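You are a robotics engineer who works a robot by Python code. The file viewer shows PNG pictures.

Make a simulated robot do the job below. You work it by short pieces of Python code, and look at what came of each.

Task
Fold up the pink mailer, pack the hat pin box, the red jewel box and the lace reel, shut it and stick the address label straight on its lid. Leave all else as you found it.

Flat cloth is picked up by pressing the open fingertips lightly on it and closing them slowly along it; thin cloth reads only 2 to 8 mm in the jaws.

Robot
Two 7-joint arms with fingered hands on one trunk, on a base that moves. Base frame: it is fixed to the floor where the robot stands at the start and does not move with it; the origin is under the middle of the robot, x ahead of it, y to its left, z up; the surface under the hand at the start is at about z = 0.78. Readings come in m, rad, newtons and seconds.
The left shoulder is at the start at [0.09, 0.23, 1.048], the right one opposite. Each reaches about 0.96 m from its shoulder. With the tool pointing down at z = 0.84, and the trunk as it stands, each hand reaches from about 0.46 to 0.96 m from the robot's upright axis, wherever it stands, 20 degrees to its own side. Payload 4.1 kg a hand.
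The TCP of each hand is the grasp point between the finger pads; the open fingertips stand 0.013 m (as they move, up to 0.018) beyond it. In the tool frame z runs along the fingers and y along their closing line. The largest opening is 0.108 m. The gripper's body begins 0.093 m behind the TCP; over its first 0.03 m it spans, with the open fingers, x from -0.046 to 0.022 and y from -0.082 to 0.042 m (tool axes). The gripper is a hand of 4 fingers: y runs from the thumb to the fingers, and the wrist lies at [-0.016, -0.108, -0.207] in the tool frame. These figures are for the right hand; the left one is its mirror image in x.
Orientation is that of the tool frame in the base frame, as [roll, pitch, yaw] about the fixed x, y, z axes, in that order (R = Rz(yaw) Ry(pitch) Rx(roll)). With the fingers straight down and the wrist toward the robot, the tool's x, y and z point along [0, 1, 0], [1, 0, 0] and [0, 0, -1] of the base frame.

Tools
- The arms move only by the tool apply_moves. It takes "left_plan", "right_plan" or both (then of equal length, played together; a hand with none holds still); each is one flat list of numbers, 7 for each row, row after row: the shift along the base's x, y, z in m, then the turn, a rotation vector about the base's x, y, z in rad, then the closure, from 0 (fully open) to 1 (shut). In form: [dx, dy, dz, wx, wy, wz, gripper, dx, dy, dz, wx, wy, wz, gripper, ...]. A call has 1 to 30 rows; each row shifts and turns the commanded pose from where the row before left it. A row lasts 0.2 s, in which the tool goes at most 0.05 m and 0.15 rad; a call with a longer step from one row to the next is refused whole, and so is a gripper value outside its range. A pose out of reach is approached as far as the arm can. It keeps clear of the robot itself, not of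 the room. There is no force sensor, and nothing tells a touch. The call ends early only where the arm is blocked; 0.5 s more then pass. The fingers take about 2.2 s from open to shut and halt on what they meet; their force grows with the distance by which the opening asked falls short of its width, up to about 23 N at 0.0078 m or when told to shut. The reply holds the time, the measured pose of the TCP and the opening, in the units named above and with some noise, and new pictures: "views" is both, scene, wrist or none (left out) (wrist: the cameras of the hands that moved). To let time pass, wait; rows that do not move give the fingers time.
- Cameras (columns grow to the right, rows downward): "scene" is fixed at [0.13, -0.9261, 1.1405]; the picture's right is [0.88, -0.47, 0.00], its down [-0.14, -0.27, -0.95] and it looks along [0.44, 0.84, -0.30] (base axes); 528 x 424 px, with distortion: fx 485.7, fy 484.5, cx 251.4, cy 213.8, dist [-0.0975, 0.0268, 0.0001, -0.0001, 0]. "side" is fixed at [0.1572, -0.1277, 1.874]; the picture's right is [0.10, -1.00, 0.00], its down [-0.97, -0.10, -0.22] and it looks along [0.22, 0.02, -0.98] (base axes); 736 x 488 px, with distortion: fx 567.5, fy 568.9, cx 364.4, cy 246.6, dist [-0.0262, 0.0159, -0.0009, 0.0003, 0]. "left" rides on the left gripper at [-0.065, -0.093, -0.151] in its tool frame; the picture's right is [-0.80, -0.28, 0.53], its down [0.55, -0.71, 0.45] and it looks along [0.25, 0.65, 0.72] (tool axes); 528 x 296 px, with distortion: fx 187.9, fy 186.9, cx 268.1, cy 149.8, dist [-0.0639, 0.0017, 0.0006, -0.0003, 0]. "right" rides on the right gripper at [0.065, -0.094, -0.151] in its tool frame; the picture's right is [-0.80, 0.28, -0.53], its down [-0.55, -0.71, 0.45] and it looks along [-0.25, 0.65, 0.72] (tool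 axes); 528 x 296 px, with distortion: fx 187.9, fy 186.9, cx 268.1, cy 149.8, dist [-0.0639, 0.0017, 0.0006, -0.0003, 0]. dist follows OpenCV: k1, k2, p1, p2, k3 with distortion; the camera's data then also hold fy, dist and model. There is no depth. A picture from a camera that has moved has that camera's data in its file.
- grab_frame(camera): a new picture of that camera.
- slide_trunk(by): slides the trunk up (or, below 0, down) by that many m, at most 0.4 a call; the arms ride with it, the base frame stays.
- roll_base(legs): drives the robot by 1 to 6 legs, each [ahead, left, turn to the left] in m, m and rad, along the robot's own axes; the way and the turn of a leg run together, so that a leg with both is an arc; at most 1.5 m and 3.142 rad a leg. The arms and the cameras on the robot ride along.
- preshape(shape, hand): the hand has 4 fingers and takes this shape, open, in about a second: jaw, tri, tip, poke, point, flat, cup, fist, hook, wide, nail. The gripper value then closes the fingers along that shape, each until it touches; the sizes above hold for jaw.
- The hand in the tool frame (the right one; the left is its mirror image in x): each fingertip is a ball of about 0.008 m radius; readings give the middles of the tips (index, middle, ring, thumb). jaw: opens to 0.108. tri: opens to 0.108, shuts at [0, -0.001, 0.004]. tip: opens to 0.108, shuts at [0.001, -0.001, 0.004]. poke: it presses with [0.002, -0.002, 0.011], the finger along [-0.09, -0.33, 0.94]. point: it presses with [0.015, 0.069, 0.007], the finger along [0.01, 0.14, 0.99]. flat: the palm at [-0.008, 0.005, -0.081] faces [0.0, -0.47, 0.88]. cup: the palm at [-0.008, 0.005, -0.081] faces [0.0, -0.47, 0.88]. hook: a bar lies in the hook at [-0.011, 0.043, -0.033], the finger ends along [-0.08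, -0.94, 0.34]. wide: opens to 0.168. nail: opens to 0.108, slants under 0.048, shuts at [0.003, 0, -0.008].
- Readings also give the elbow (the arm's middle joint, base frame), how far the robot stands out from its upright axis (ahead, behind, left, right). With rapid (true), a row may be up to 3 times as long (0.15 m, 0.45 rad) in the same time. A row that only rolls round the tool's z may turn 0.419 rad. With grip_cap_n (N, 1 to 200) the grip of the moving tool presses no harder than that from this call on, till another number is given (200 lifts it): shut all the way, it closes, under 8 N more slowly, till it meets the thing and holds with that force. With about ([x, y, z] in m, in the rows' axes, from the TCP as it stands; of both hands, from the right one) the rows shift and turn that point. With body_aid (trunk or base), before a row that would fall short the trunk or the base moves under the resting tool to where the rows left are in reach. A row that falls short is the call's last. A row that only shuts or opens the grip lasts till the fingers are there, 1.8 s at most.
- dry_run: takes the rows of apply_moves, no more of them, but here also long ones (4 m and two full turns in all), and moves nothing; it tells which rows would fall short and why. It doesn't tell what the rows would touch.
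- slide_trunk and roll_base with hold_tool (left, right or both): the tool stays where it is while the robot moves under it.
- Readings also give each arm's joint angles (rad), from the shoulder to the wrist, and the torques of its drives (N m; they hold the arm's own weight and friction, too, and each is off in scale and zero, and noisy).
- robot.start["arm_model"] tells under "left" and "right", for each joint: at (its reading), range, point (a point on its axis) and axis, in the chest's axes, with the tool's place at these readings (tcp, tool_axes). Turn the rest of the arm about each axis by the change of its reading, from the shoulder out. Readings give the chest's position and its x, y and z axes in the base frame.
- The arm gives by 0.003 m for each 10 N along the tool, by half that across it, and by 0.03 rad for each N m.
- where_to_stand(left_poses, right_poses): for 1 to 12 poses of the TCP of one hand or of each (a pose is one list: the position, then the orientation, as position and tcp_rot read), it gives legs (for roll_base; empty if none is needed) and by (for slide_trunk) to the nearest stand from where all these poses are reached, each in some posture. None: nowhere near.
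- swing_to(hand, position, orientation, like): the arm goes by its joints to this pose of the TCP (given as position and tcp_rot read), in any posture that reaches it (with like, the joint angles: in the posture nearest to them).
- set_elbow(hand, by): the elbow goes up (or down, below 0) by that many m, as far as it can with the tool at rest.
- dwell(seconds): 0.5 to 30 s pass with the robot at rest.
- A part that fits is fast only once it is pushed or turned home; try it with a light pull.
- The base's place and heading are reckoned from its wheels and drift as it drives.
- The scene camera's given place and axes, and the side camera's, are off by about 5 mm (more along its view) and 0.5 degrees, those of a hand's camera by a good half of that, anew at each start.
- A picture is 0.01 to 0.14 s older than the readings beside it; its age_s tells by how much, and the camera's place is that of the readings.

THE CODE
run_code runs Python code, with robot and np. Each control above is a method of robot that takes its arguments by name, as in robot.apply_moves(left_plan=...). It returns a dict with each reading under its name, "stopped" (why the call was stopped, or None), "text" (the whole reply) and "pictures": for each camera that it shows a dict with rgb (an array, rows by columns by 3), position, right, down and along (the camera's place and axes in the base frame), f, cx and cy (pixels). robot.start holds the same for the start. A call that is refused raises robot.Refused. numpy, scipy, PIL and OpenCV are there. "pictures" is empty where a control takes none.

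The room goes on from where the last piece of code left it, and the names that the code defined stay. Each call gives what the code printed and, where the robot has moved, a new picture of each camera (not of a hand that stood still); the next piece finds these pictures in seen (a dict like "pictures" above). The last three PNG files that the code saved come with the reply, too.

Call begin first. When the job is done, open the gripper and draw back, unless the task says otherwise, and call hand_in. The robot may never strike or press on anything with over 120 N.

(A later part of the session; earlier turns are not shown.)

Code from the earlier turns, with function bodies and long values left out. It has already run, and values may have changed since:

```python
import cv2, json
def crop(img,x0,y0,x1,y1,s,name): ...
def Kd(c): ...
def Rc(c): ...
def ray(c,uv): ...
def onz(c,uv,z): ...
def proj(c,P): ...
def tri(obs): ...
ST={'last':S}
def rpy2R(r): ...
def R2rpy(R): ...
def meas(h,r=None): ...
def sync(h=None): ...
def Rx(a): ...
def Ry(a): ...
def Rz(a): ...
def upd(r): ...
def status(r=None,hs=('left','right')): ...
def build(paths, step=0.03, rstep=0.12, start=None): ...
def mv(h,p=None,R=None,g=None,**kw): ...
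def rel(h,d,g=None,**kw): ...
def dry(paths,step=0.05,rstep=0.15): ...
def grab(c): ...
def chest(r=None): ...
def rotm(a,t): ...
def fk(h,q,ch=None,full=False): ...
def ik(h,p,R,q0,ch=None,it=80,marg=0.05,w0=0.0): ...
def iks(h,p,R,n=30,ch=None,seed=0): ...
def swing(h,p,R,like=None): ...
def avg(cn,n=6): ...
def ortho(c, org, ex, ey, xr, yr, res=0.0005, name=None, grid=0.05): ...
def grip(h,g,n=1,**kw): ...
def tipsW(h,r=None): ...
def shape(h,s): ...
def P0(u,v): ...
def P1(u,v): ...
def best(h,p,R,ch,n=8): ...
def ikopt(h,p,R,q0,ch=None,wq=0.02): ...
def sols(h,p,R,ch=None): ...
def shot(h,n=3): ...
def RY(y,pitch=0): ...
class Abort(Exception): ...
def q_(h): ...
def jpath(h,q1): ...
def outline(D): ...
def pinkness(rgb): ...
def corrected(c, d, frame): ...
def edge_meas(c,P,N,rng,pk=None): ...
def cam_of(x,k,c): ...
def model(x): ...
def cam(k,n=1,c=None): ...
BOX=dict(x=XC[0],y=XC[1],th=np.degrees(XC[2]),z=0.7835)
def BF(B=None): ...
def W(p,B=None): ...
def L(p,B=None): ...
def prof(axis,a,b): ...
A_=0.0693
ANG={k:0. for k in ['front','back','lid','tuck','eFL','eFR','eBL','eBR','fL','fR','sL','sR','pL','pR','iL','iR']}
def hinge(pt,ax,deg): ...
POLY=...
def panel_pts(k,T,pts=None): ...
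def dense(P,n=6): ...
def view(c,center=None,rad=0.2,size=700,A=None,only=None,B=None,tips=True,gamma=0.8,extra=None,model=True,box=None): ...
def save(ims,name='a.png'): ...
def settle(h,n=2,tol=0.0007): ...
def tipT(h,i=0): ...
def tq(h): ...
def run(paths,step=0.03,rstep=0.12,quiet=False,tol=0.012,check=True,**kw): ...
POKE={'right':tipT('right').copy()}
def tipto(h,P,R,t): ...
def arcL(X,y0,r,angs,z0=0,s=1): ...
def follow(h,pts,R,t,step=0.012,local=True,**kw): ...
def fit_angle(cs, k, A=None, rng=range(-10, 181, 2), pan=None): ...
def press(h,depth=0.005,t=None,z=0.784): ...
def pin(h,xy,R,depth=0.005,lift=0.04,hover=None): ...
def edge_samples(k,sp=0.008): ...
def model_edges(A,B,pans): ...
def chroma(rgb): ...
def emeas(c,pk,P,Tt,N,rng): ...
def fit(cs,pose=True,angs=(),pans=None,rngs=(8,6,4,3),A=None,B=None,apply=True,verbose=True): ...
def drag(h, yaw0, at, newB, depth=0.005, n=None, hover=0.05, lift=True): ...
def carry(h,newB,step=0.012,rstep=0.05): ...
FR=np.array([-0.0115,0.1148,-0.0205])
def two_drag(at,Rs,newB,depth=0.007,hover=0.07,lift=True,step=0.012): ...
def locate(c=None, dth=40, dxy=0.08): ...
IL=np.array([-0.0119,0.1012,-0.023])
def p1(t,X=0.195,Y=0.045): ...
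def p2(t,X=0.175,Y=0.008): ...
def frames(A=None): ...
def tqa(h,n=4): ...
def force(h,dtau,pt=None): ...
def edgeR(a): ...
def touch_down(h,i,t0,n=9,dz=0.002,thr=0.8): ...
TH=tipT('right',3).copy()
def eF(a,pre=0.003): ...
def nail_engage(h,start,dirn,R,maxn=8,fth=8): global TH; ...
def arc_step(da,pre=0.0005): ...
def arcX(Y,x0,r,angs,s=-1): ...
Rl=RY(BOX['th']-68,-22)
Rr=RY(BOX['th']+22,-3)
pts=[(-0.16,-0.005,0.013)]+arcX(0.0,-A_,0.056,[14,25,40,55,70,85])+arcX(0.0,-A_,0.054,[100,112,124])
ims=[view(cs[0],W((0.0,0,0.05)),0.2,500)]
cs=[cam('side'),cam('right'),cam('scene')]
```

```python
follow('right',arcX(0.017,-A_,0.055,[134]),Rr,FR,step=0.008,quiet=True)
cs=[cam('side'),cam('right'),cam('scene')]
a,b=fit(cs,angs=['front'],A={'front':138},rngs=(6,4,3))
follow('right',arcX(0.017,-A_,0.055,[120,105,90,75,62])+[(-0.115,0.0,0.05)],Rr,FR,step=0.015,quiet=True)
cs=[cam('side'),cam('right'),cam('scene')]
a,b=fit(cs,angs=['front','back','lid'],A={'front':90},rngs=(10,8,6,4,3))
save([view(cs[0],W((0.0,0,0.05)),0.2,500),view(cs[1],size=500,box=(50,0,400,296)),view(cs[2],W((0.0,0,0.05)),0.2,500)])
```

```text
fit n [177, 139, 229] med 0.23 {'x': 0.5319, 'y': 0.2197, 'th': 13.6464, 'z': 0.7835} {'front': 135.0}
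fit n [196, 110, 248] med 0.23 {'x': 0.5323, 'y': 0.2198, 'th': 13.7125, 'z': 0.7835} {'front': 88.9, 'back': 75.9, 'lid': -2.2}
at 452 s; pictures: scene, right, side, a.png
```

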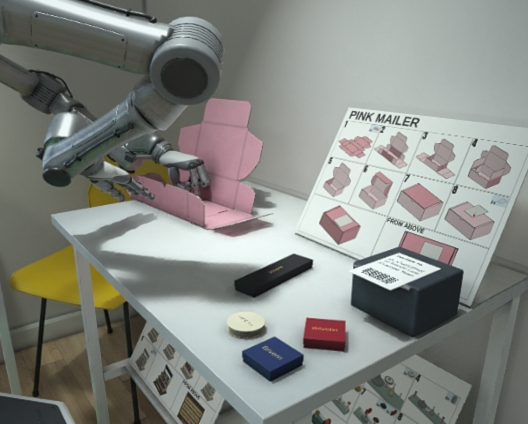

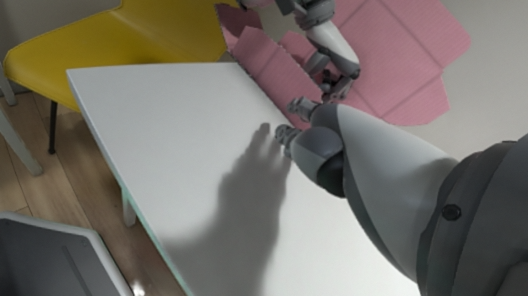

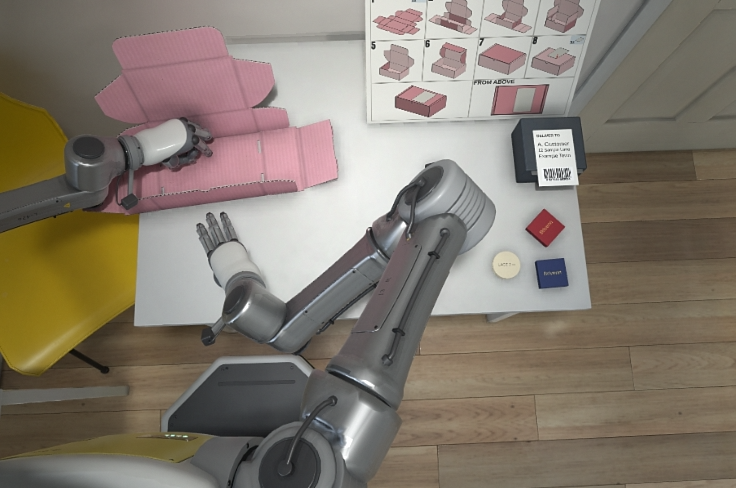

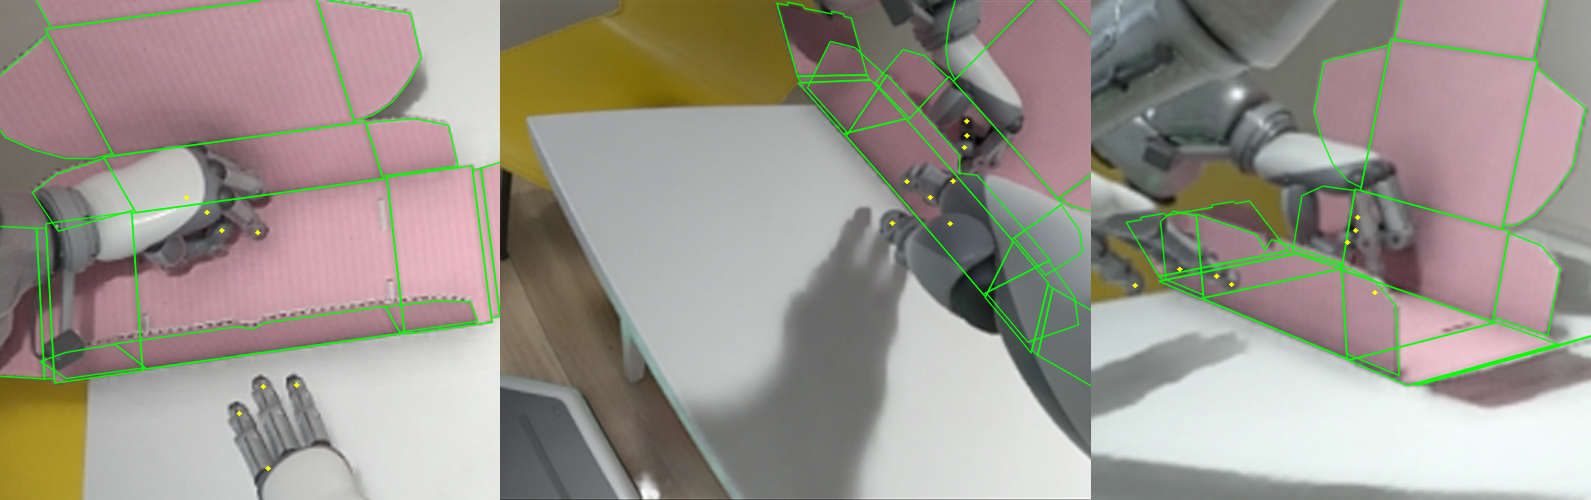

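```python
rel('left',(0,0,0.03),quiet=True,tol=0.02)
follow('left',[(0.0,0.02,0.13),(-0.02,0.28,0.15)],Rl,POKE['left'],step=0.03)
follow('right',[(-0.12,-0.01,0.13)],Rr,FR,step=0.03,quiet=True)
def grab_front(h,Y=-0.035,z=0.052,cap=12):
    R=RY(BOX['th']); X=-A_-z*np.cos(np.radians(ANG['front']))
    if ST['last'][h+'_shape']!='jaw': shape(h,'jaw')
    run({h:[(W((X,Y,0.12)),R,0.55)]},quiet=True); settle(h)
    mv(h,W((X+0.002,Y,z)),R,step=0.02,quiet=True); settle(h)
    r=grip(h,1.0,2,grip_cap_n=cap); print(r[h+'_grip_width'],r[h+'_fingertips'])
grab_front('right')
carry('right',dict(x=0.455,y=0.205,th=36),step=0.01,rstep=0.04)
grip('right',0.55,2,grip_cap_n=200)
rel('right',(0,0,0.07),quiet=True)
rel('right',Rz(BOX['th'])@np.array([-0.10,-0.10,0.0]))
cs=[cam('side'),cam('right'),cam('scene')]
a,b=fit(cs,angs=['front','back','lid'],rngs=(14,10,8,6,4,3))
save([view(cs[0],W((0.0,0,0.05)),0.3,600),view(cs[2],W((0.0,0,0.1)),0.25,600)])
```

```text
left p [0.4493 0.4917 0.9347] err [ 1.6  1.  -1.1] rerr [0.  0.1 0.3] w 0.0 poke q [ 0.8   1.44 -1.33  1.82 -0.24  0.4   1.4 ]
0.0023 [[0.0086, 0.0042, 0.0029], [-0.0102, 0.003, 0.0044], [-0.0271, 0.0024, 0.0001], [0.0015, -0.01, 0.002]]
right p [0.4196 0.1388 0.8355] err [-0.7  2.3  0. ] rerr [ 0.2 -0.1 -0.4] w 0.0019 jaw q [ 0.32  0.46 -0.82  2.22  0.21 -1.48  0.61]
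right p [0.3967 0.0001 0.9027] err [-1.5  3.3 -2.8] rerr [-0.  -0.2  0.1] w 0.047 jaw q [ 0.1   0.43 -0.3   2.52  0.46 -1.74  0.22]
fit n [206, 144, 189] med 0.14 {'x': 0.4655, 'y': 0.1995, 'th': 26.4728, 'z': 0.7835} {'front': 71.7, 'back': 77.7, 'lid': -2.6}
at 478 s; pictures: scene, right, left, side, a.png
```

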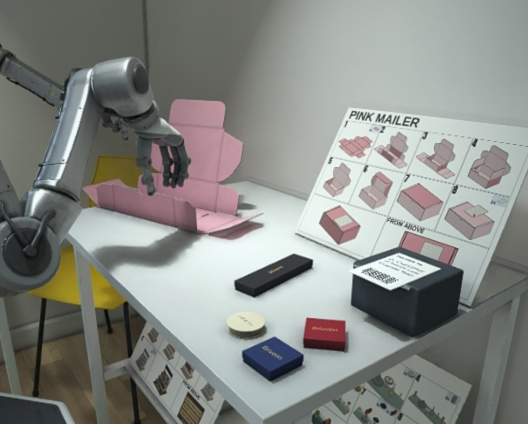

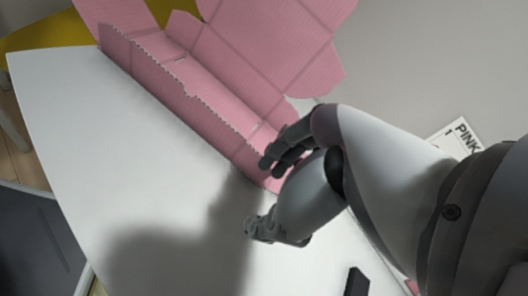

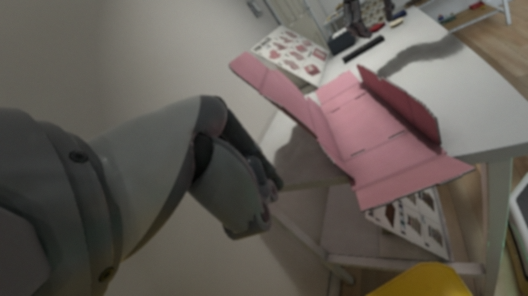

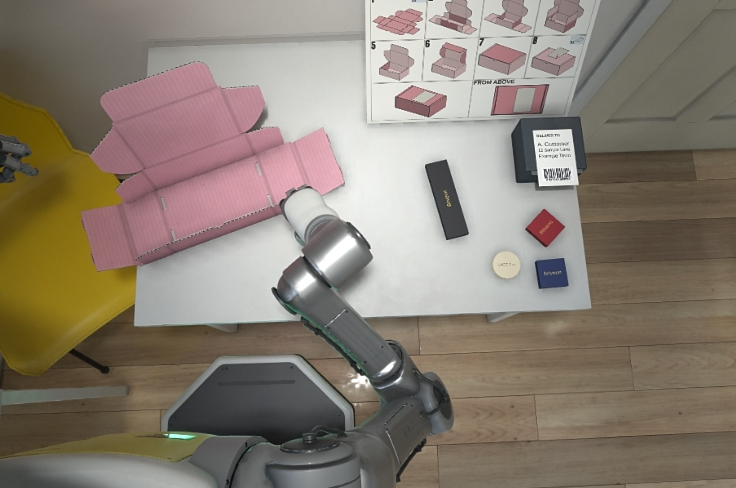

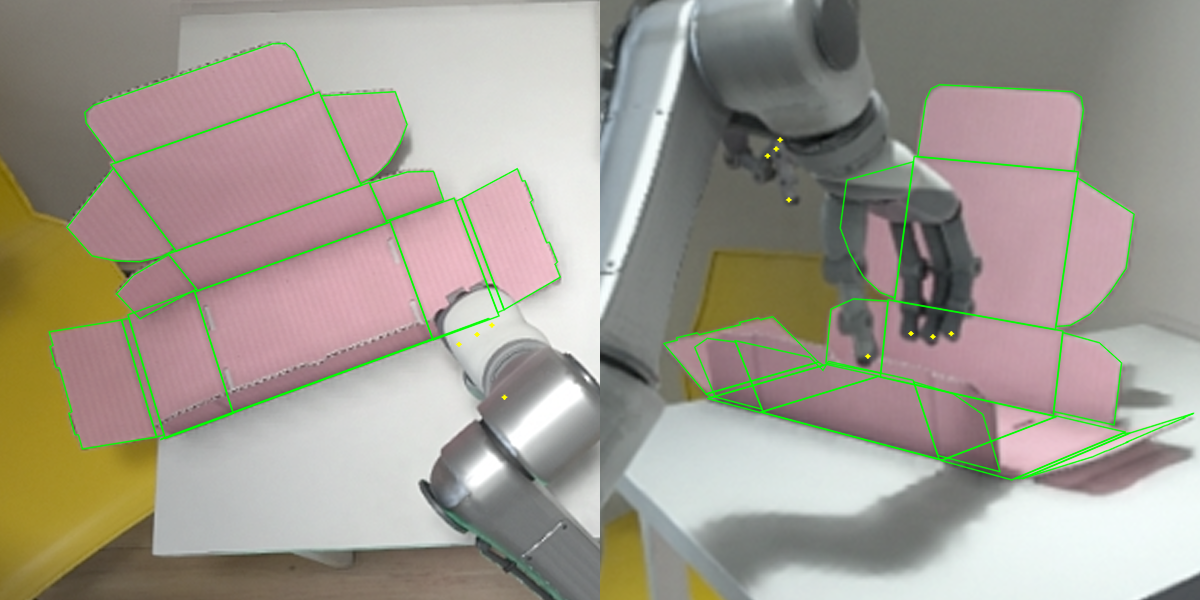

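```python
cs=[cam('side'),cam('right'),cam('scene'),cam('left')]
a,b=fit(cs,angs=['front','back','lid'],A={'front':88},rngs=(4,3,3))
shape('right','flat'); shape('left','flat')
Rr=RY(BOX['th']+25,-3); Rl=RY(BOX['th']-125,-10)
follow('right',[(-0.13,-0.04,0.06),(-0.10,0.005,0.016)],Rr,FR,step=0.02); settle('right'); print(ST['last']['right_elbow'])
follow('right',[(-0.081,0.012,0.012)],Rr,FR,step=0.01)
follow('left',[(0.06,0.27,0.15),(0.17,0.2,0.09),(0.15,0.08,0.06),(0.115,0.02,0.05)],Rl,IL,step=0.025); settle('left')
print(L(tipsW('left')),L(tipsW('right')))
cs=[cam('side'),cam('right'),cam('scene'),cam('left')]
a,b=fit(cs,angs=['front','back','lid'],rngs=(5,4,3))
save([view(cs[0],W((0.0,0,0.05)),0.25,500),view(cs[3],size=500,box=(150,0,528,296)),view(cs[2],W((0.0,0,0.1)),0.25,500)])
```

```text
fit n [197, 140, 196, 174] med 0.19 {'x': 0.4653, 'y': 0.1995, 'th': 26.4746, 'z': 0.7835} {'front': 89.3, 'back': 77.7, 'lid': -2.8}
Traceback (most recent call last):
  File "code62", line 6, in <module>
    follow('right',[(-0.13,-0.04,0.06),(-0.10,0.005,0.016)],Rr,FR,step=0.02); settle('right'); print(ST['last']['right_elbow'])
    ~~~~~~^^^^^^^^^^^^^^^^^^^^^^^^^^^^^^^^^^^^^^^^^^^^^^^^^^^^^^^^^^^^^^^^^^
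  File "code21", line 4, in follow
    return run({h:[(tipto(h,W(p) if local else p,R,t),R) for p in pts]},step=step,**kw)
  File "code19", line 78, in run
    if 'fall short' in d['text']: raise Abort('DRY (chunk %d): '%a+d['text'][:700])
                                  ^^^^^^^^^^^^^^^^^^^^^^^^^^^^^^^^^^^^^^^^^^^^^^^^^
Abort: DRY (chunk 0): right hand would fall short: row 3, 4, 5, 6, 7, 8 (row 3: the arm would meet the robot's body; short by 0.003 m and 0.0 rad; another posture of the arm reaches the last pose; with body_aid the robot looks for a place from which the rows are in reach)
right fingertips at the last pose, as now bent (base frame): [[0.349, 0.166, 0.806], [0.374, 0.16, 0.8], [0.386, 0.138, 0.805], [0.315, 0.127, 0.806]]
at 481 s; pictures: scene, right, side
```

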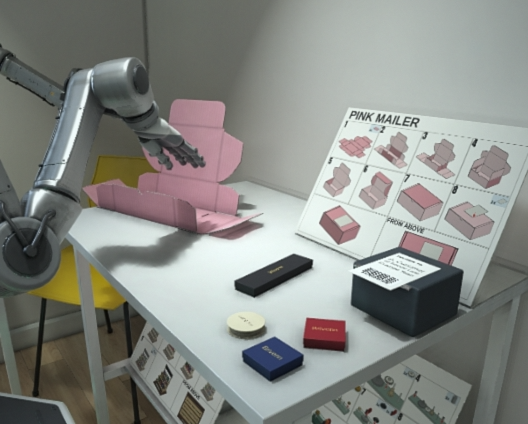

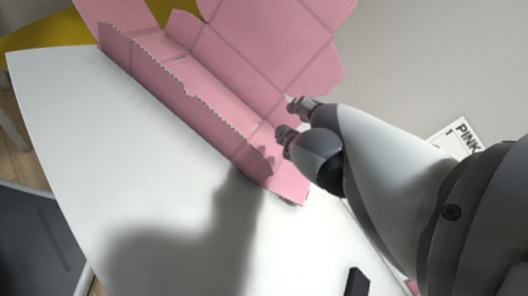

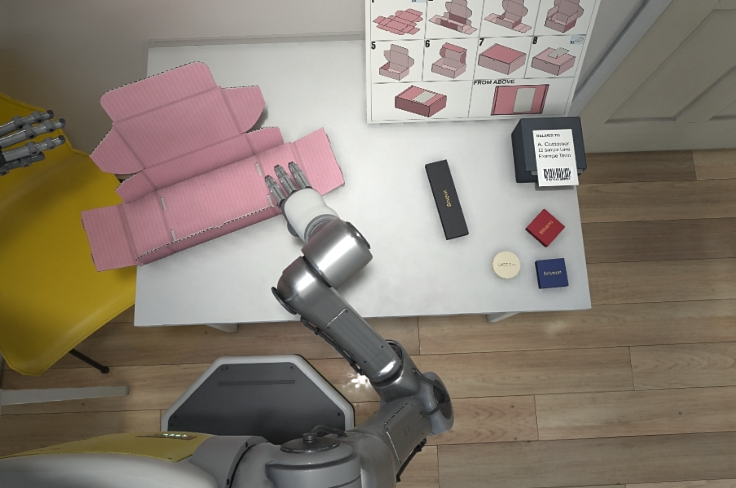

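```python
print(ST['last']['right_elbow'])
def elbow(h,by):
    r=upd(robot.set_elbow(hand=h,by=by)); print(h,'elbow',r[h+'_elbow'],np.round(r[h+'_joint angles'],2)); return r
elbow('right',0.3)
Rr=RY(BOX['th']+35,-3)
follow('right',[(-0.13,-0.06,0.12),(-0.11,0.0,0.03),(-0.10,0.015,0.016)],Rr,FR,step=0.02); settle('right'); print(ST['last']['right_elbow'])
follow('right',[(-0.085,0.02,0.012)],Rr,FR,step=0.01)
follow('left',[(0.06,0.27,0.15),(0.17,0.2,0.09),(0.15,0.08,0.06),(0.115,0.02,0.05)],Rl,IL,step=0.025); settle('left')
print(L(tipsW('left')),L(tipsW('right')))
cs=[cam('side'),cam('right'),cam('scene'),cam('left')]
a,b=fit(cs,angs=['front','back','lid'],rngs=(5,4,3))
save([view(cs[0],W((0.0,0,0.05)),0.25,500),view(cs[3],size=500,box=(150,0,528,296)),view(cs[2],W((0.0,0,0.1)),0.25,500)])
```

```text
[0.1083, -0.2243, 0.885]
right elbow [0.1083, -0.2243, 0.885] [ 0.1   0.43 -0.3   2.52  0.46 -1.74  0.22]
Traceback (most recent call last):
  File "code63", line 7, in <module>
    follow('right',[(-0.13,-0.06,0.12),(-0.11,0.0,0.03),(-0.10,0.015,0.016)],Rr,FR,step=0.02); settle('right'); print(ST['last']['right_elbow'])
    ~~~~~~^^^^^^^^^^^^^^^^^^^^^^^^^^^^^^^^^^^^^^^^^^^^^^^^^^^^^^^^^^^^^^^^^^^^^^^^^^^^^^^^^^^
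  File "code21", line 4, in follow
    return run({h:[(tipto(h,W(p) if local else p,R,t),R) for p in pts]},step=step,**kw)
  File "code19", line 78, in run
    if 'fall short' in d['text']: raise Abort('DRY (chunk %d): '%a+d['text'][:700])
                                  ^^^^^^^^^^^^^^^^^^^^^^^^^^^^^^^^^^^^^^^^^^^^^^^^^
Abort: DRY (chunk 0): right hand would fall short: row 2, 3, 4, 5 (row 2: joint 4, 6 at its end (1 is at the shoulder); short by 0.014 m and 0.07 rad; another posture of the arm reaches the last pose; with body_aid the robot looks for a place from which the rows are in reach)
right fingertips at the last pose, as now bent (base frame): [[0.343, 0.171, 0.806], [0.37, 0.169, 0.801], [0.385, 0.149, 0.805], [0.317, 0.127, 0.806]]
at 482 s; pictures: scene, side
```

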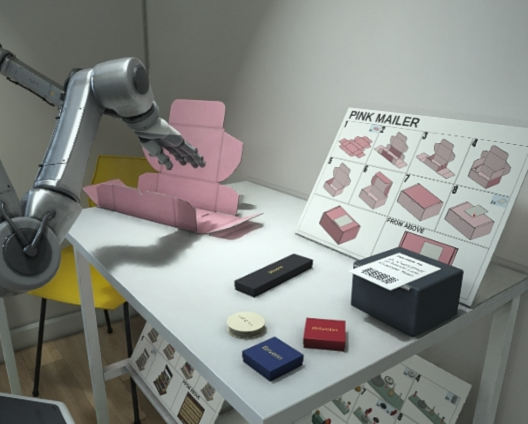

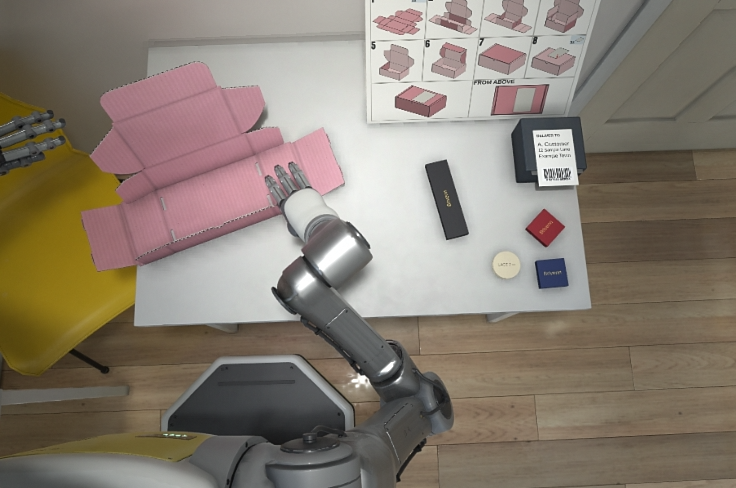

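```python
mv('right',(0.48,-0.12,0.93),RY(65)); elbow('right',0.3)
r=upd(robot.slide_trunk(by=0.05,hold_tool='both')); sync(); print(r['chest position'])
follow('right',[(-0.13,-0.12,0.11),(-0.12,-0.02,0.04),(-0.10,0.015,0.016)],Rr,FR,step=0.02); settle('right'); print(ST['last']['right_elbow'])
follow('right',[(-0.085,0.02,0.012)],Rr,FR,step=0.01)
follow('left',[(0.06,0.27,0.15),(0.17,0.2,0.09),(0.15,0.08,0.06),(0.115,0.02,0.05)],Rl,IL,step=0.025); settle('left')
print(L(tipsW('left')),L(tipsW('right')))
cs=[cam('side'),cam('right'),cam('scene'),cam('left')]
a,b=fit(cs,angs=['front','back','lid'],rngs=(5,4,3))
save([view(cs[0],W((0.0,0,0.05)),0.25,500),view(cs[3],size=500,box=(150,0,528,296)),view(cs[2],W((0.0,0,0.1)),0.25,500)])
```

```text
right p [ 0.4789 -0.1201  0.9299] err [-1.1 -0.1 -0.1] rerr [0.5 0.2 0.1] w 0.1036 flat q [ 0.23  0.71  0.09  2.16  1.25 -1.66 -0.39]
right elbow [0.1944, -0.4318, 1.2602] [ 0.84  1.57 -1.13  2.2   1.6  -0.6  -0.24]
[-0.0779, 0.1409, 1.2773]
right p [0.3064 0.0757 0.7747] err [1.6 1.6 1.7] rerr [-0.2  0.   0. ] w 0.1036 flat q [ 0.19  0.88 -1.16  2.24  0.2  -0.83  0.47]
[0.1297, -0.3516, 1.019]
right p [0.3172 0.0848 0.7686] err [ 1.2 -0.5 -0.4] rerr [ 0.1  0.1 -0.1] w 0.1036 flat q [ 0.21  0.85 -1.16  2.21  0.21 -0.82  0.46]
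Traceback (most recent call last):
  File "code64", line 6, in <module>
    follow('left',[(0.06,0.27,0.15),(0.17,0.2,0.09),(0.15,0.08,0.06),(0.115,0.02,0.05)],Rl,IL,step=0.025); settle('left')
    ~~~~~~^^^^^^^^^^^^^^^^^^^^^^^^^^^^^^^^^^^^^^^^^^^^^^^^^^^^^^^^^^^^^^^^^^^^^^^^^^^^^^^^^^^^^^^^^^^^^^^
  File "code21", line 4, in follow
    return run({h:[(tipto(h,W(p) if local else p,R,t),R) for p in pts]},step=step,**kw)
  File "code19", line 78, in run
    if 'fall short' in d['text']: raise Abort('DRY (chunk %d): '%a+d['text'][:700])
                                  ^^^^^^^^^^^^^^^^^^^^^^^^^^^^^^^^^^^^^^^^^^^^^^^^^
Abort: DRY (chunk 0): left hand would fall short: row 13 (row 13: the arm is stretched; short by 0.019 m and 0.0 rad; another posture of the arm reaches the last pose; with body_aid the robot looks for a place from which the rows are in reach)
left fingertips at the last pose, as now bent (base frame): [[0.559, 0.27, 0.835], [0.58, 0.254, 0.835], [0.605, 0.26, 0.839], [0.564, 0.318, 0.834]]
at 494 s; pictures: scene, right, side
```

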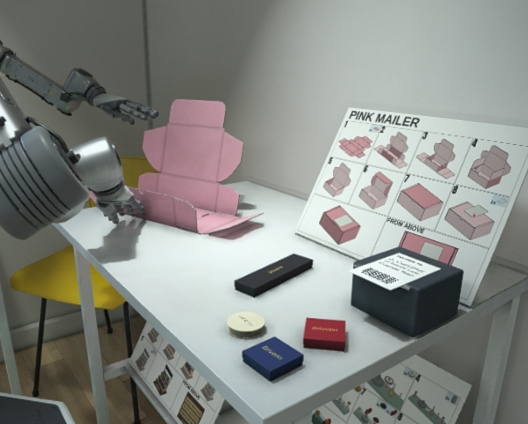

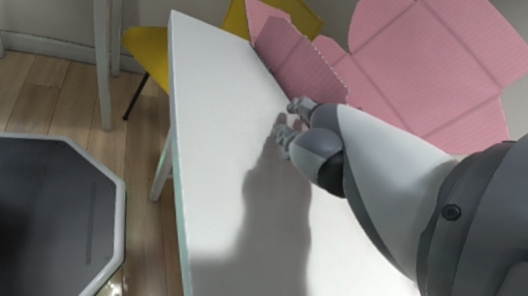

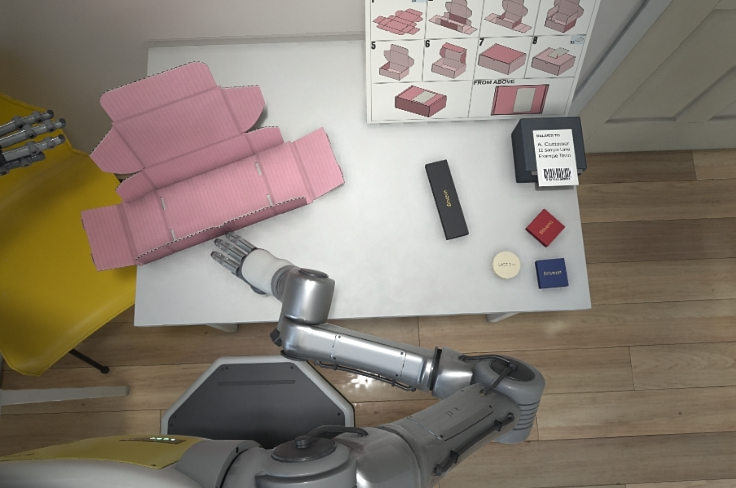

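```python
r=upd(robot.slide_trunk(by=-0.08,hold_tool='both')); sync(); print(r['chest position'],q_('right'))
Rl=RY(BOX['th']-120,-8)
follow('left',[(0.06,0.27,0.15),(0.13,0.22,0.07),(0.125,0.09,0.055),(0.112,0.02,0.05)],Rl,IL,step=0.025); settle('left')
print(L(tipsW('left')),L(tipsW('right')))
cs=[cam('side'),cam('right'),cam('scene'),cam('left')]
a,b=fit(cs,angs=['front','back','lid'],rngs=(5,4,3))
save([view(cs[0],W((0.0,0,0.05)),0.25,500),view(cs[3],size=500,box=(150,0,528,296)),view(cs[2],W((0.0,0,0.1)),0.25,500)])
```

```text
[-0.0799, 0.1415, 1.197] [ 0.291  0.923 -1.127  2.417  0.29  -0.983  0.522]
left p [0.5753 0.3631 0.798 ] err [ 0.8 -0.4  1.4] rerr [ 0.2  0.2 -0.1] w 0.0 flat q [ 1.16  0.67 -1.57  0.82 -0.58  1.12  1.31]
[[ 0.1147  0.021   0.0508]
 [ 0.1277 -0.0027  0.0502]
 [ 0.1527 -0.0063  0.0548]
 [ 0.1362  0.0623  0.0511]] [[-0.1087  0.031   0.0165]
 [-0.0848  0.0174  0.0118]
 [-0.0807 -0.0072  0.0163]
 [-0.1513  0.0037  0.017 ]]
fit n [210, 89, 136, 61] med 0.21 {'x': 0.466, 'y': 0.2, 'th': 26.5342, 'z': 0.7835} {'front': 87.2, 'back': 76.7, 'lid': -1.3}
at 502 s; pictures: scene, left, side, a.png
```

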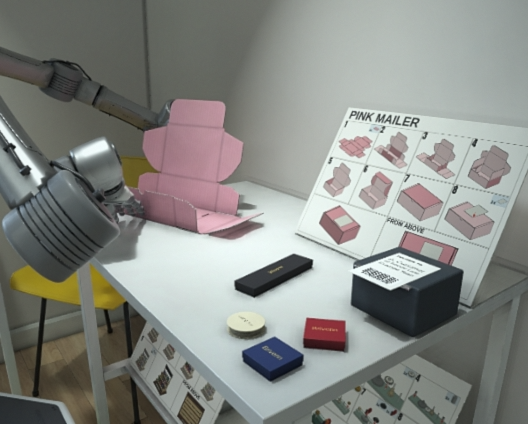

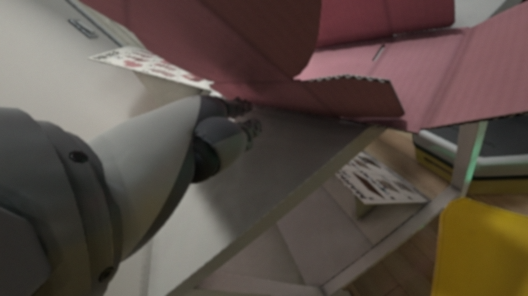

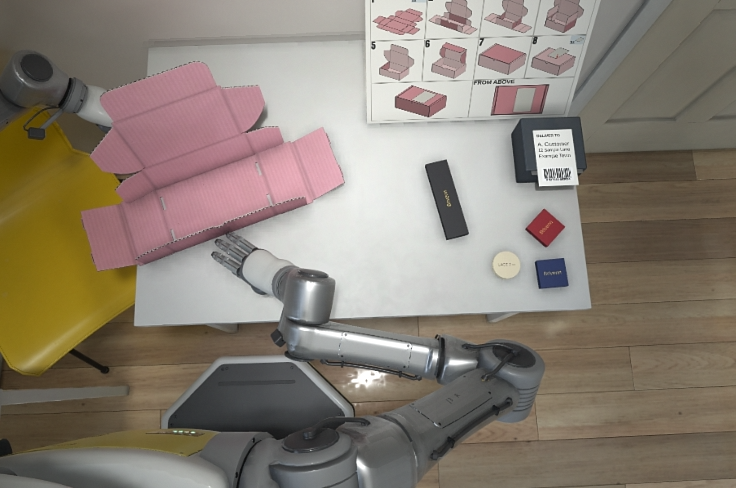

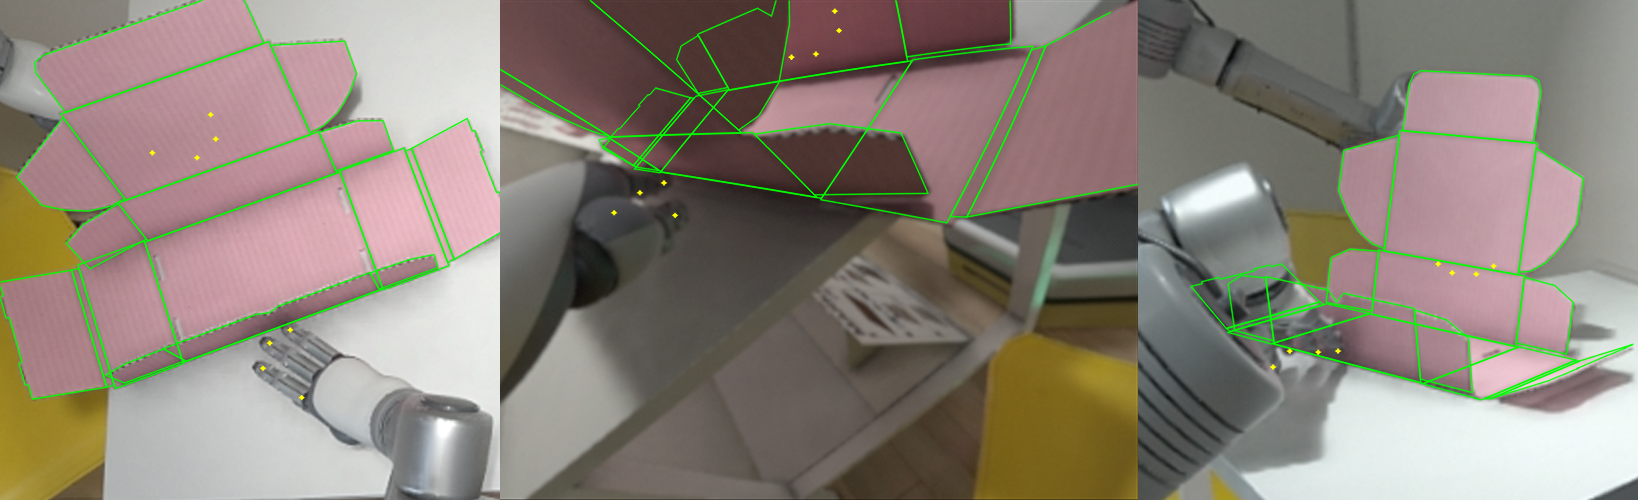

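```python
follow('left',arcX(0.008,A_,0.057,[62,72,84,96,108],s=1),Rl,IL,step=0.01)
cs=[cam('side'),cam('right'),cam('scene'),cam('left')]
print(L(tipsW('left')),L(tipsW('right')))
a,b=fit(cs[:3],angs=['front','back','lid','tip'],A={'back':110,'lid':0},rngs=(12,8,5,4,3),apply=False)
save([view(cs[0],W((0.0,0,0.05)),0.25,500,A=a,B=b),view(cs[3],size=500,box=(150,0,528,296),A=a,B=b),view(cs[2],W((0.0,0,0.1)),0.25,500,A=a,B=b)])
```

```text
left p [0.5273 0.3278 0.7998] err [ 0.8  1.4 -1. ] rerr [-0.1  0.1  0.5] w 0.1038 flat q [ 1.15  0.78 -1.6   1.14 -0.62  0.91  1.43]
[[ 0.0508  0.0054  0.063 ]
 [ 0.0676 -0.0147  0.0523]
 [ 0.0926 -0.0182  0.0568]
 [ 0.0758  0.0504  0.0532]] [[-0.1099  0.031   0.0169]
 [-0.0859  0.0174  0.0122]
 [-0.0814 -0.0072  0.0153]
 [-0.1525  0.0038  0.0173]]
fit n [225, 53, 134] med 0.26 {'x': 0.4649, 'y': 0.1995, 'th': 25.9686, 'z': 0.7835} {'front': 75.0, 'back': 109.1, 'lid': 4.1, 'tip': 3.0}
at 504 s; pictures: scene, left, side, a.png
```

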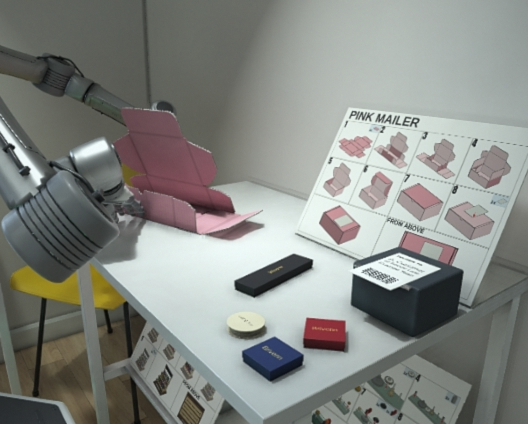

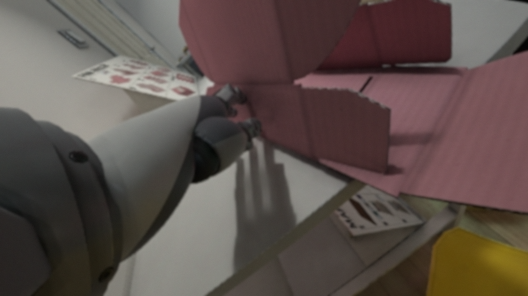

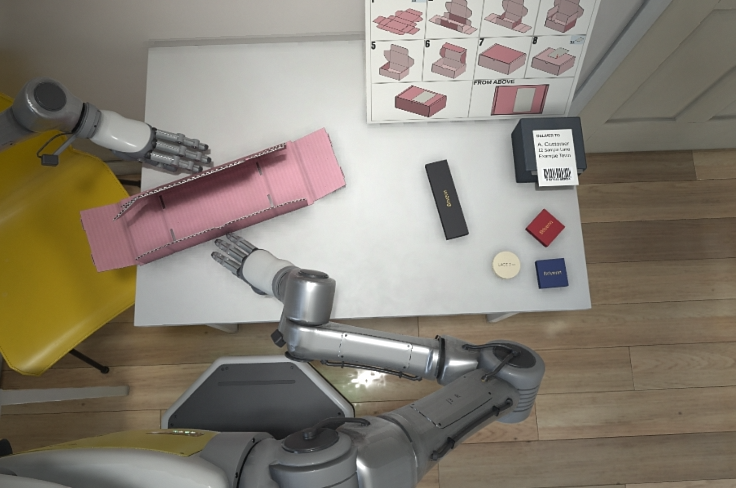

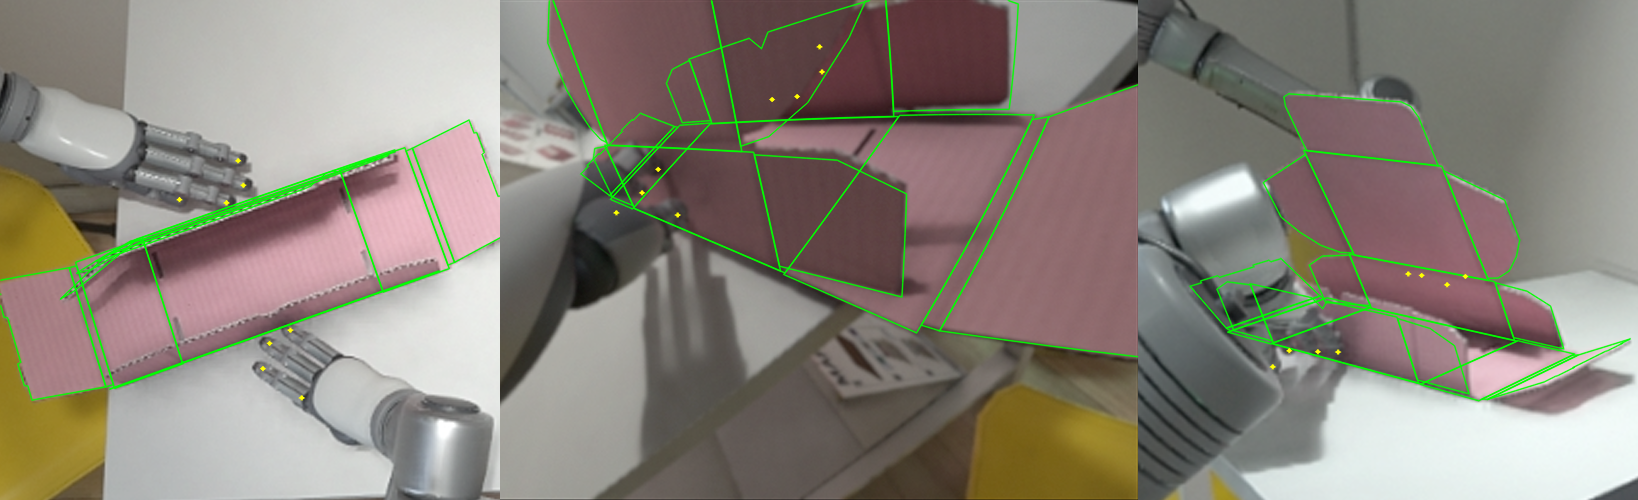

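```python
follow('left',arcX(0.008,A_,0.052,[116,124,131],s=1),Rl,IL,step=0.008)
cs=[cam('side'),cam('right'),cam('scene'),cam('left')]
print(L(tipsW('left')))
a,b=fit([cs[0],cs[2],cs[3]],angs=['back','lid','tip'],A={'back':130,'lid':4,'front':90},rngs=(12,8,5,4,3),apply=False)
ims=[view(cs[2],W((0.0,0,0.1)),0.25,500,A=a,B=b)]
if a['back']<131:
    follow('left',arcX(0.008,A_,0.05,[131+min(9,134-a['back'])],s=1),Rl,IL,step=0.008,quiet=True)
    cs=[cam('side'),cam('right'),cam('scene'),cam('left')]
    a,b=fit([cs[0],cs[2],cs[3]],angs=['back','lid','tip'],A={'back':134,'lid':4,'front':90},rngs=(12,8,5,4,3),apply=False)
follow('left',arcX(0.008,A_,0.055,[120,105,90,75,60],s=1),Rl,IL,step=0.012,quiet=True)
follow('right',[(-0.11,0.01,0.02),(-0.12,-0.03,0.05)],Rr,FR,step=0.02,quiet=True)
cs=[cam('side'),cam('right'),cam('scene'),cam('left')]
a,b=fit(cs,angs=['back','lid','eBL','eBR','fL','fR','tuck'],A={'back':88,'lid':0,'front':89},rngs=(8,5,4,3))
save(ims+[view(cs[0],W((0.0,0,0.05)),0.25,500),view(cs[2],W((0.0,0,0.1)),0.25,500)])
```

```text
left p [0.5128 0.3208 0.7869] err [1.1 1.8 1. ] rerr [-0.3  0.1  0.7] w 0.0002 flat q [ 1.13  0.78 -1.6   1.2  -0.63  0.87  1.44]
[[ 0.0357  0.0062  0.0476]
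 [ 0.052  -0.0145  0.0399]
 [ 0.077  -0.0179  0.0444]
 [ 0.06    0.0506  0.0406]]
fit n [231, 100, 66] med 0.23 {'x': 0.4628, 'y': 0.1976, 'th': 26.0859, 'z': 0.7835} {'back': 113.8, 'lid': 20.8, 'tip': -0.1}
fit n [233, 80, 59] med 0.30 {'x': 0.4622, 'y': 0.1968, 'th': 26.4306, 'z': 0.7835} {'back': 114.0, 'lid': 28.4, 'tip': -0.3}
fit n [170, 93, 140, 58] med 0.23 {'x': 0.466, 'y': 0.1986, 'th': 26.9439, 'z': 0.7835} {'back': 93.6, 'lid': -4.5, 'eBL': 8.5, 'eBR': 6.1, 'fL': 13.1, 'fR': 15.1, 'tuck': 22.3}
at 511 s; pictures: scene, right, left, side, a.png
```

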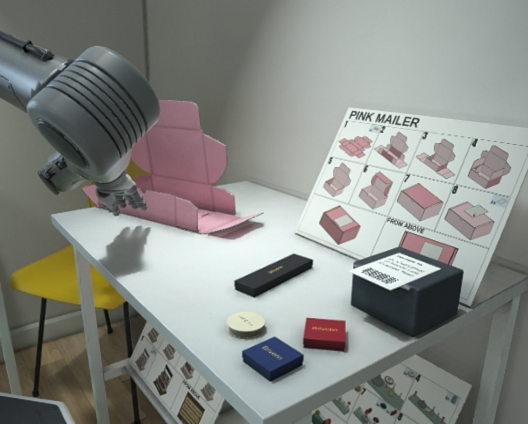

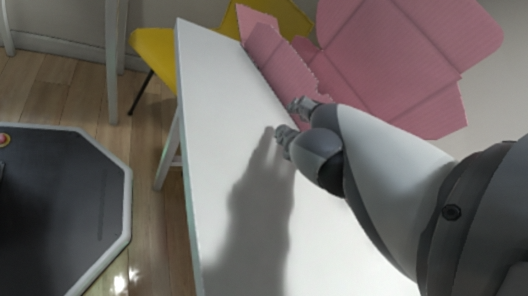

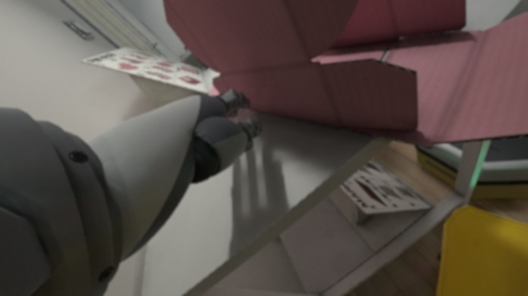

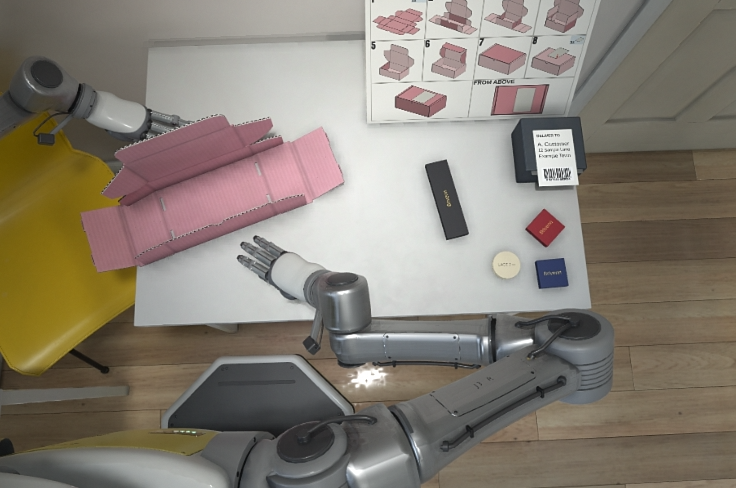

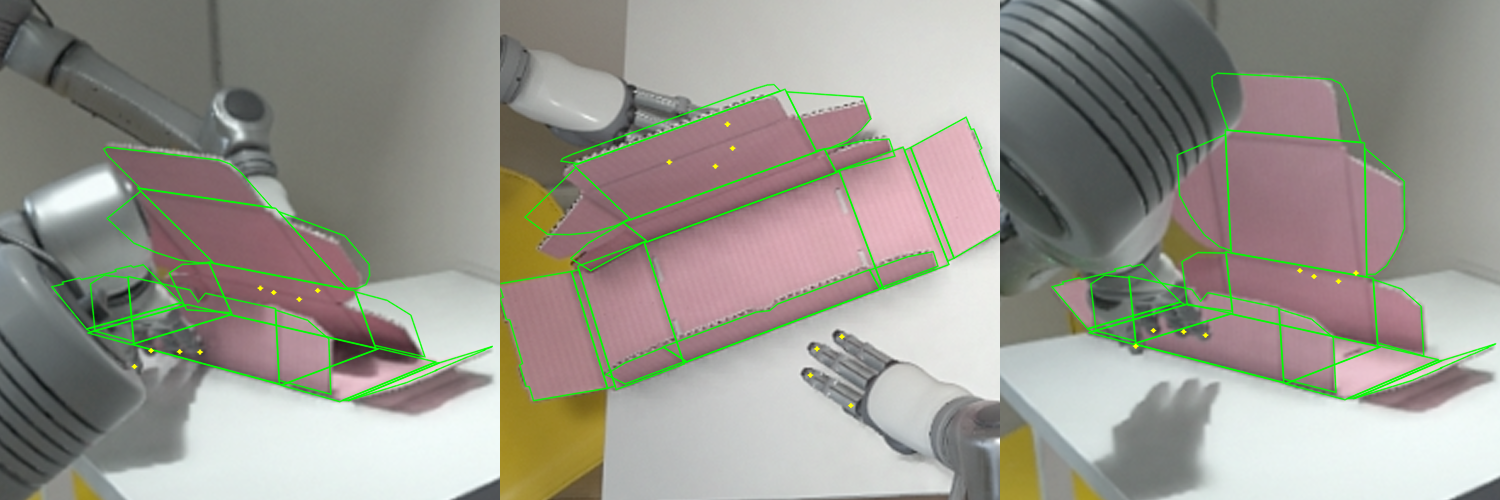

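```python
def mask_of(c):
    f=c['rgb'].astype(float); pk=chroma(c['rgb']); return (pk>0.075*f.mean(2)+3)&(f[...,2]>0.6*f[...,0])
def render(c,A,B):
    T=frames(A); m=np.zeros(c['rgb'].shape[:2],np.uint8)
    for k in POLY:
        P=W(dense(panel_pts(k,T),3),B); q=(P-c['position'])@Rc(c).T
        if (q[:,2]<0.02).any() or (np.hypot(q[:,0],q[:,1])>2.3*q[:,2]).any(): continue
        cv2.fillPoly(m,[(proj(c,P)*8).round().astype(np.int32)],1,8,3)
    return m>0
def scan(cs,k,vals,A=None):
    # coarse: cover the pink pixels, avoid the non-pink ones (lightly, they may be occluders)
    ms=[mask_of(c) for c in cs]; ks=(k,) if isinstance(k,str) else k; out=[]
    for v in vals:
        a={**(A or {}),**{kk:v for kk in ks}}; s=0
        for c,m in zip(cs,ms):
            r=render(c,a,BOX); s+=(r&m).sum()-0.5*(r&~m).sum()
        out.append(s)
    v=vals[int(np.argmax(out))]; ANG.update({kk:float(v) for kk in ks}); return v
ANG.update(back=97,lid=1,tuck=0,fL=22,fR=0,eBL=8,eBR=0,front=90)
print(scan(cs,'back',np.arange(85,110)))
a,b=fit(cs,angs=['back','lid','eBL','fL','front'],rngs=(4,3,3))
save([view(cs[0],W((0.0,0,0.05)),0.25,500),view(cs[3],size=500,box=(150,0,528,296)),view(cs[2],W((0.0,0,0.1)),0.25,500)])
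```

```text
98
fit n [203, 102, 154, 56] med 0.21 {'x': 0.4655, 'y': 0.1997, 'th': 26.9749, 'z': 0.7835} {'back': 99.4, 'lid': -1.9, 'eBL': 5.4, 'fL': 21.6, 'front': 71.6}
at 511 s; pictures: a.png
```

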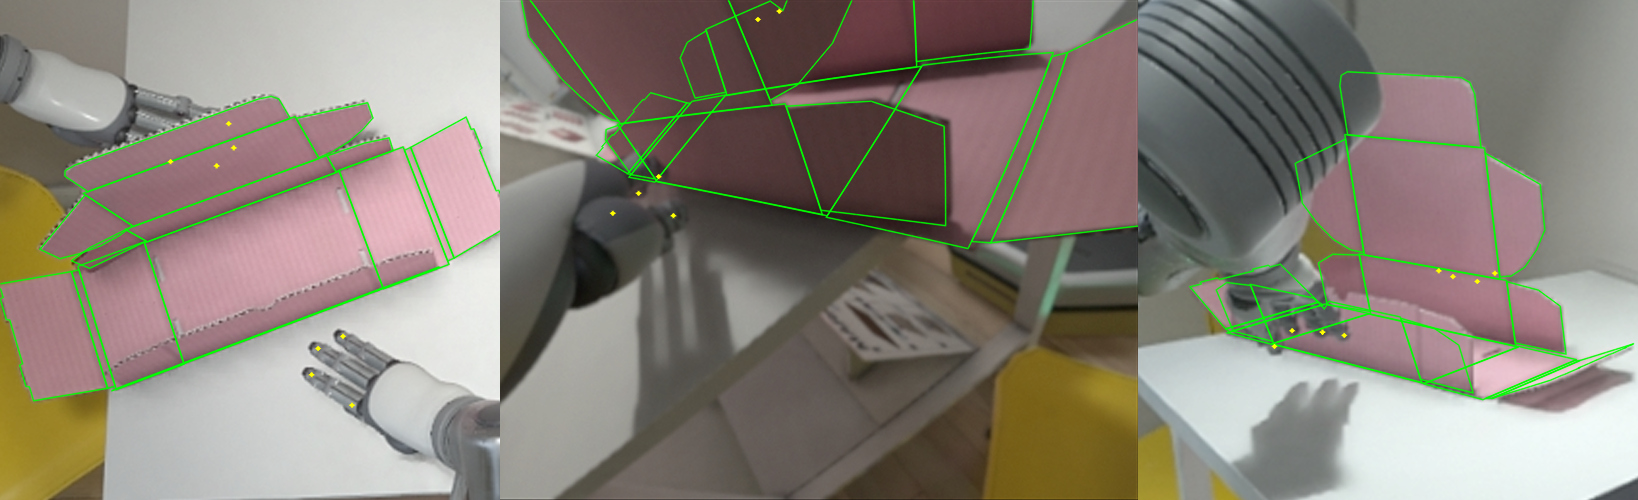

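```python
ANG.update(front=90.5)
follow('left',[(0.12,0.10,0.06),(0.12,0.24,0.08),(0.0,0.26,0.16)],Rl,IL,step=0.03,quiet=True)
follow('right',[(-0.13,-0.06,0.15)],Rr,FR,step=0.03,quiet=True)
shape('right','poke')
Rr=RY(BOX['th']+80,-15)
mv('right',tipto('right',W((-0.04,-0.12,0.14)),Rr,POKE['right']),Rr)
pin('right',(-0.016,-0.045),Rr,depth=0.010,lift=0.0,hover=0.11)
cs=[cam('side'),cam('right'),cam('scene'),cam('left')]
a,b=fit(cs,angs=['back','lid'],rngs=(5,4,3))
save([view(cs[0],W((0.0,0,0.05)),0.25,500),view(cs[3],size=500,box=(150,0,528,296)),view(cs[1],size=500,box=(50,0,400,296))])
```

```text
Traceback (most recent call last):
  File "code69", line 4, in <module>
    follow('right',[(-0.13,-0.06,0.15)],Rr,FR,step=0.03,quiet=True)
    ~~~~~~^^^^^^^^^^^^^^^^^^^^^^^^^^^^^^^^^^^^^^^^^^^^^^^^^^^^^^^^^
  File "code21", line 4, in follow
    return run({h:[(tipto(h,W(p) if local else p,R,t),R) for p in pts]},step=step,**kw)
  File "code19", line 78, in run
    if 'fall short' in d['text']: raise Abort('DRY (chunk %d): '%a+d['text'][:700])
                                  ^^^^^^^^^^^^^^^^^^^^^^^^^^^^^^^^^^^^^^^^^^^^^^^^^
Abort: DRY (chunk 0): right hand would fall short: row 4 (row 4: joint 3, 4 at its end (1 is at the shoulder); short by 0.019 m and 0.0 rad; another posture of the arm reaches the last pose; with body_aid the robot looks for a place from which the rows are in reach)
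right fingertips at the last pose, as now bent (base frame): [[0.35, 0.089, 0.939], [0.376, 0.087, 0.934], [0.39, 0.065, 0.934], [0.323, 0.045, 0.939]]
at 515 s; pictures: scene, left, side
```

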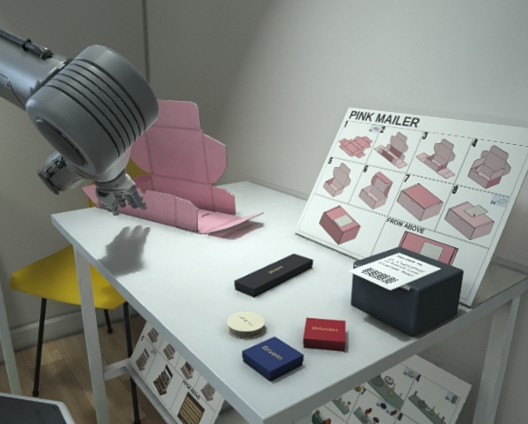

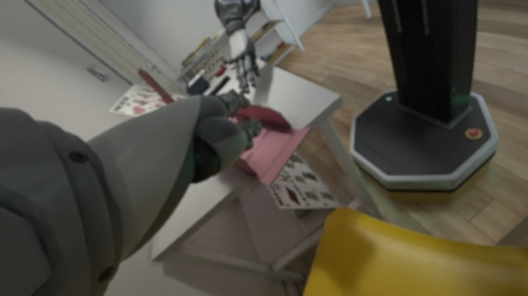

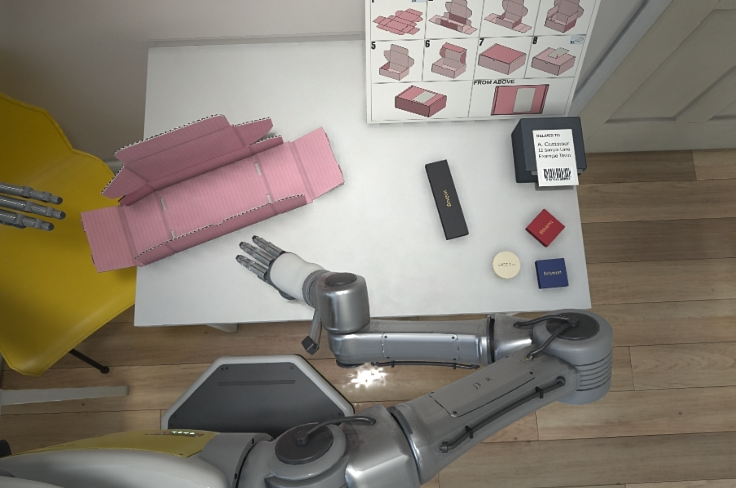

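```python
r=upd(robot.slide_trunk(by=0.07,hold_tool='both')); sync(); print(r['chest position'],q_('right'))
follow('right',[(-0.13,-0.14,0.08),(-0.12,-0.2,0.14)],RY(BOX['th']+60,-5),FR,step=0.03)
shape('right','poke')
Rr=RY(BOX['th']+80,-15)
mv('right',tipto('right',W((-0.04,-0.12,0.14)),Rr,POKE['right']),Rr)
pin('right',(-0.016,-0.045),Rr,depth=0.010,lift=0.0,hover=0.11)
cs=[cam('side'),cam('right'),cam('scene'),cam('left')]
a,b=fit(cs,angs=['back','lid'],rngs=(5,4,3))
save([view(cs[0],W((0.0,0,0.05)),0.25,500),view(cs[3],size=500,box=(150,0,528,296)),view(cs[1],size=500,box=(50,0,400,296))])
```

```text
[-0.0783, 0.1411, 1.2643] [ 0.461  1.175 -1.473  2.337  0.026 -0.651  0.855]
right p [ 0.43   -0.1473  0.8931] err [-1.8 -2.6  0. ] rerr [ 0.1 -0.1  0. ] w 0.1036 flat q [ 1.5   1.46 -2.43  1.88  0.09  0.49  0.79]
right p [0.4875 0.0744 0.9289] err [-0.3  0.7  2.8] rerr [ 0.2  0.2 -0.2] w 0.0001 poke q [ 1.43  1.03 -2.08  1.63 -0.01  0.68  1.01]
pin right tip local [-0.0148 -0.0459  0.0071] bend [-0.7 -1.2  0. ] zerr 9.1
fit n [171, 136, 199, 85] med 0.22 {'x': 0.4647, 'y': 0.2, 'th': 27.0098, 'z': 0.7835} {'back': 99.2, 'lid': -1.8}
at 529 s; pictures: scene, right, side, a.png
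```

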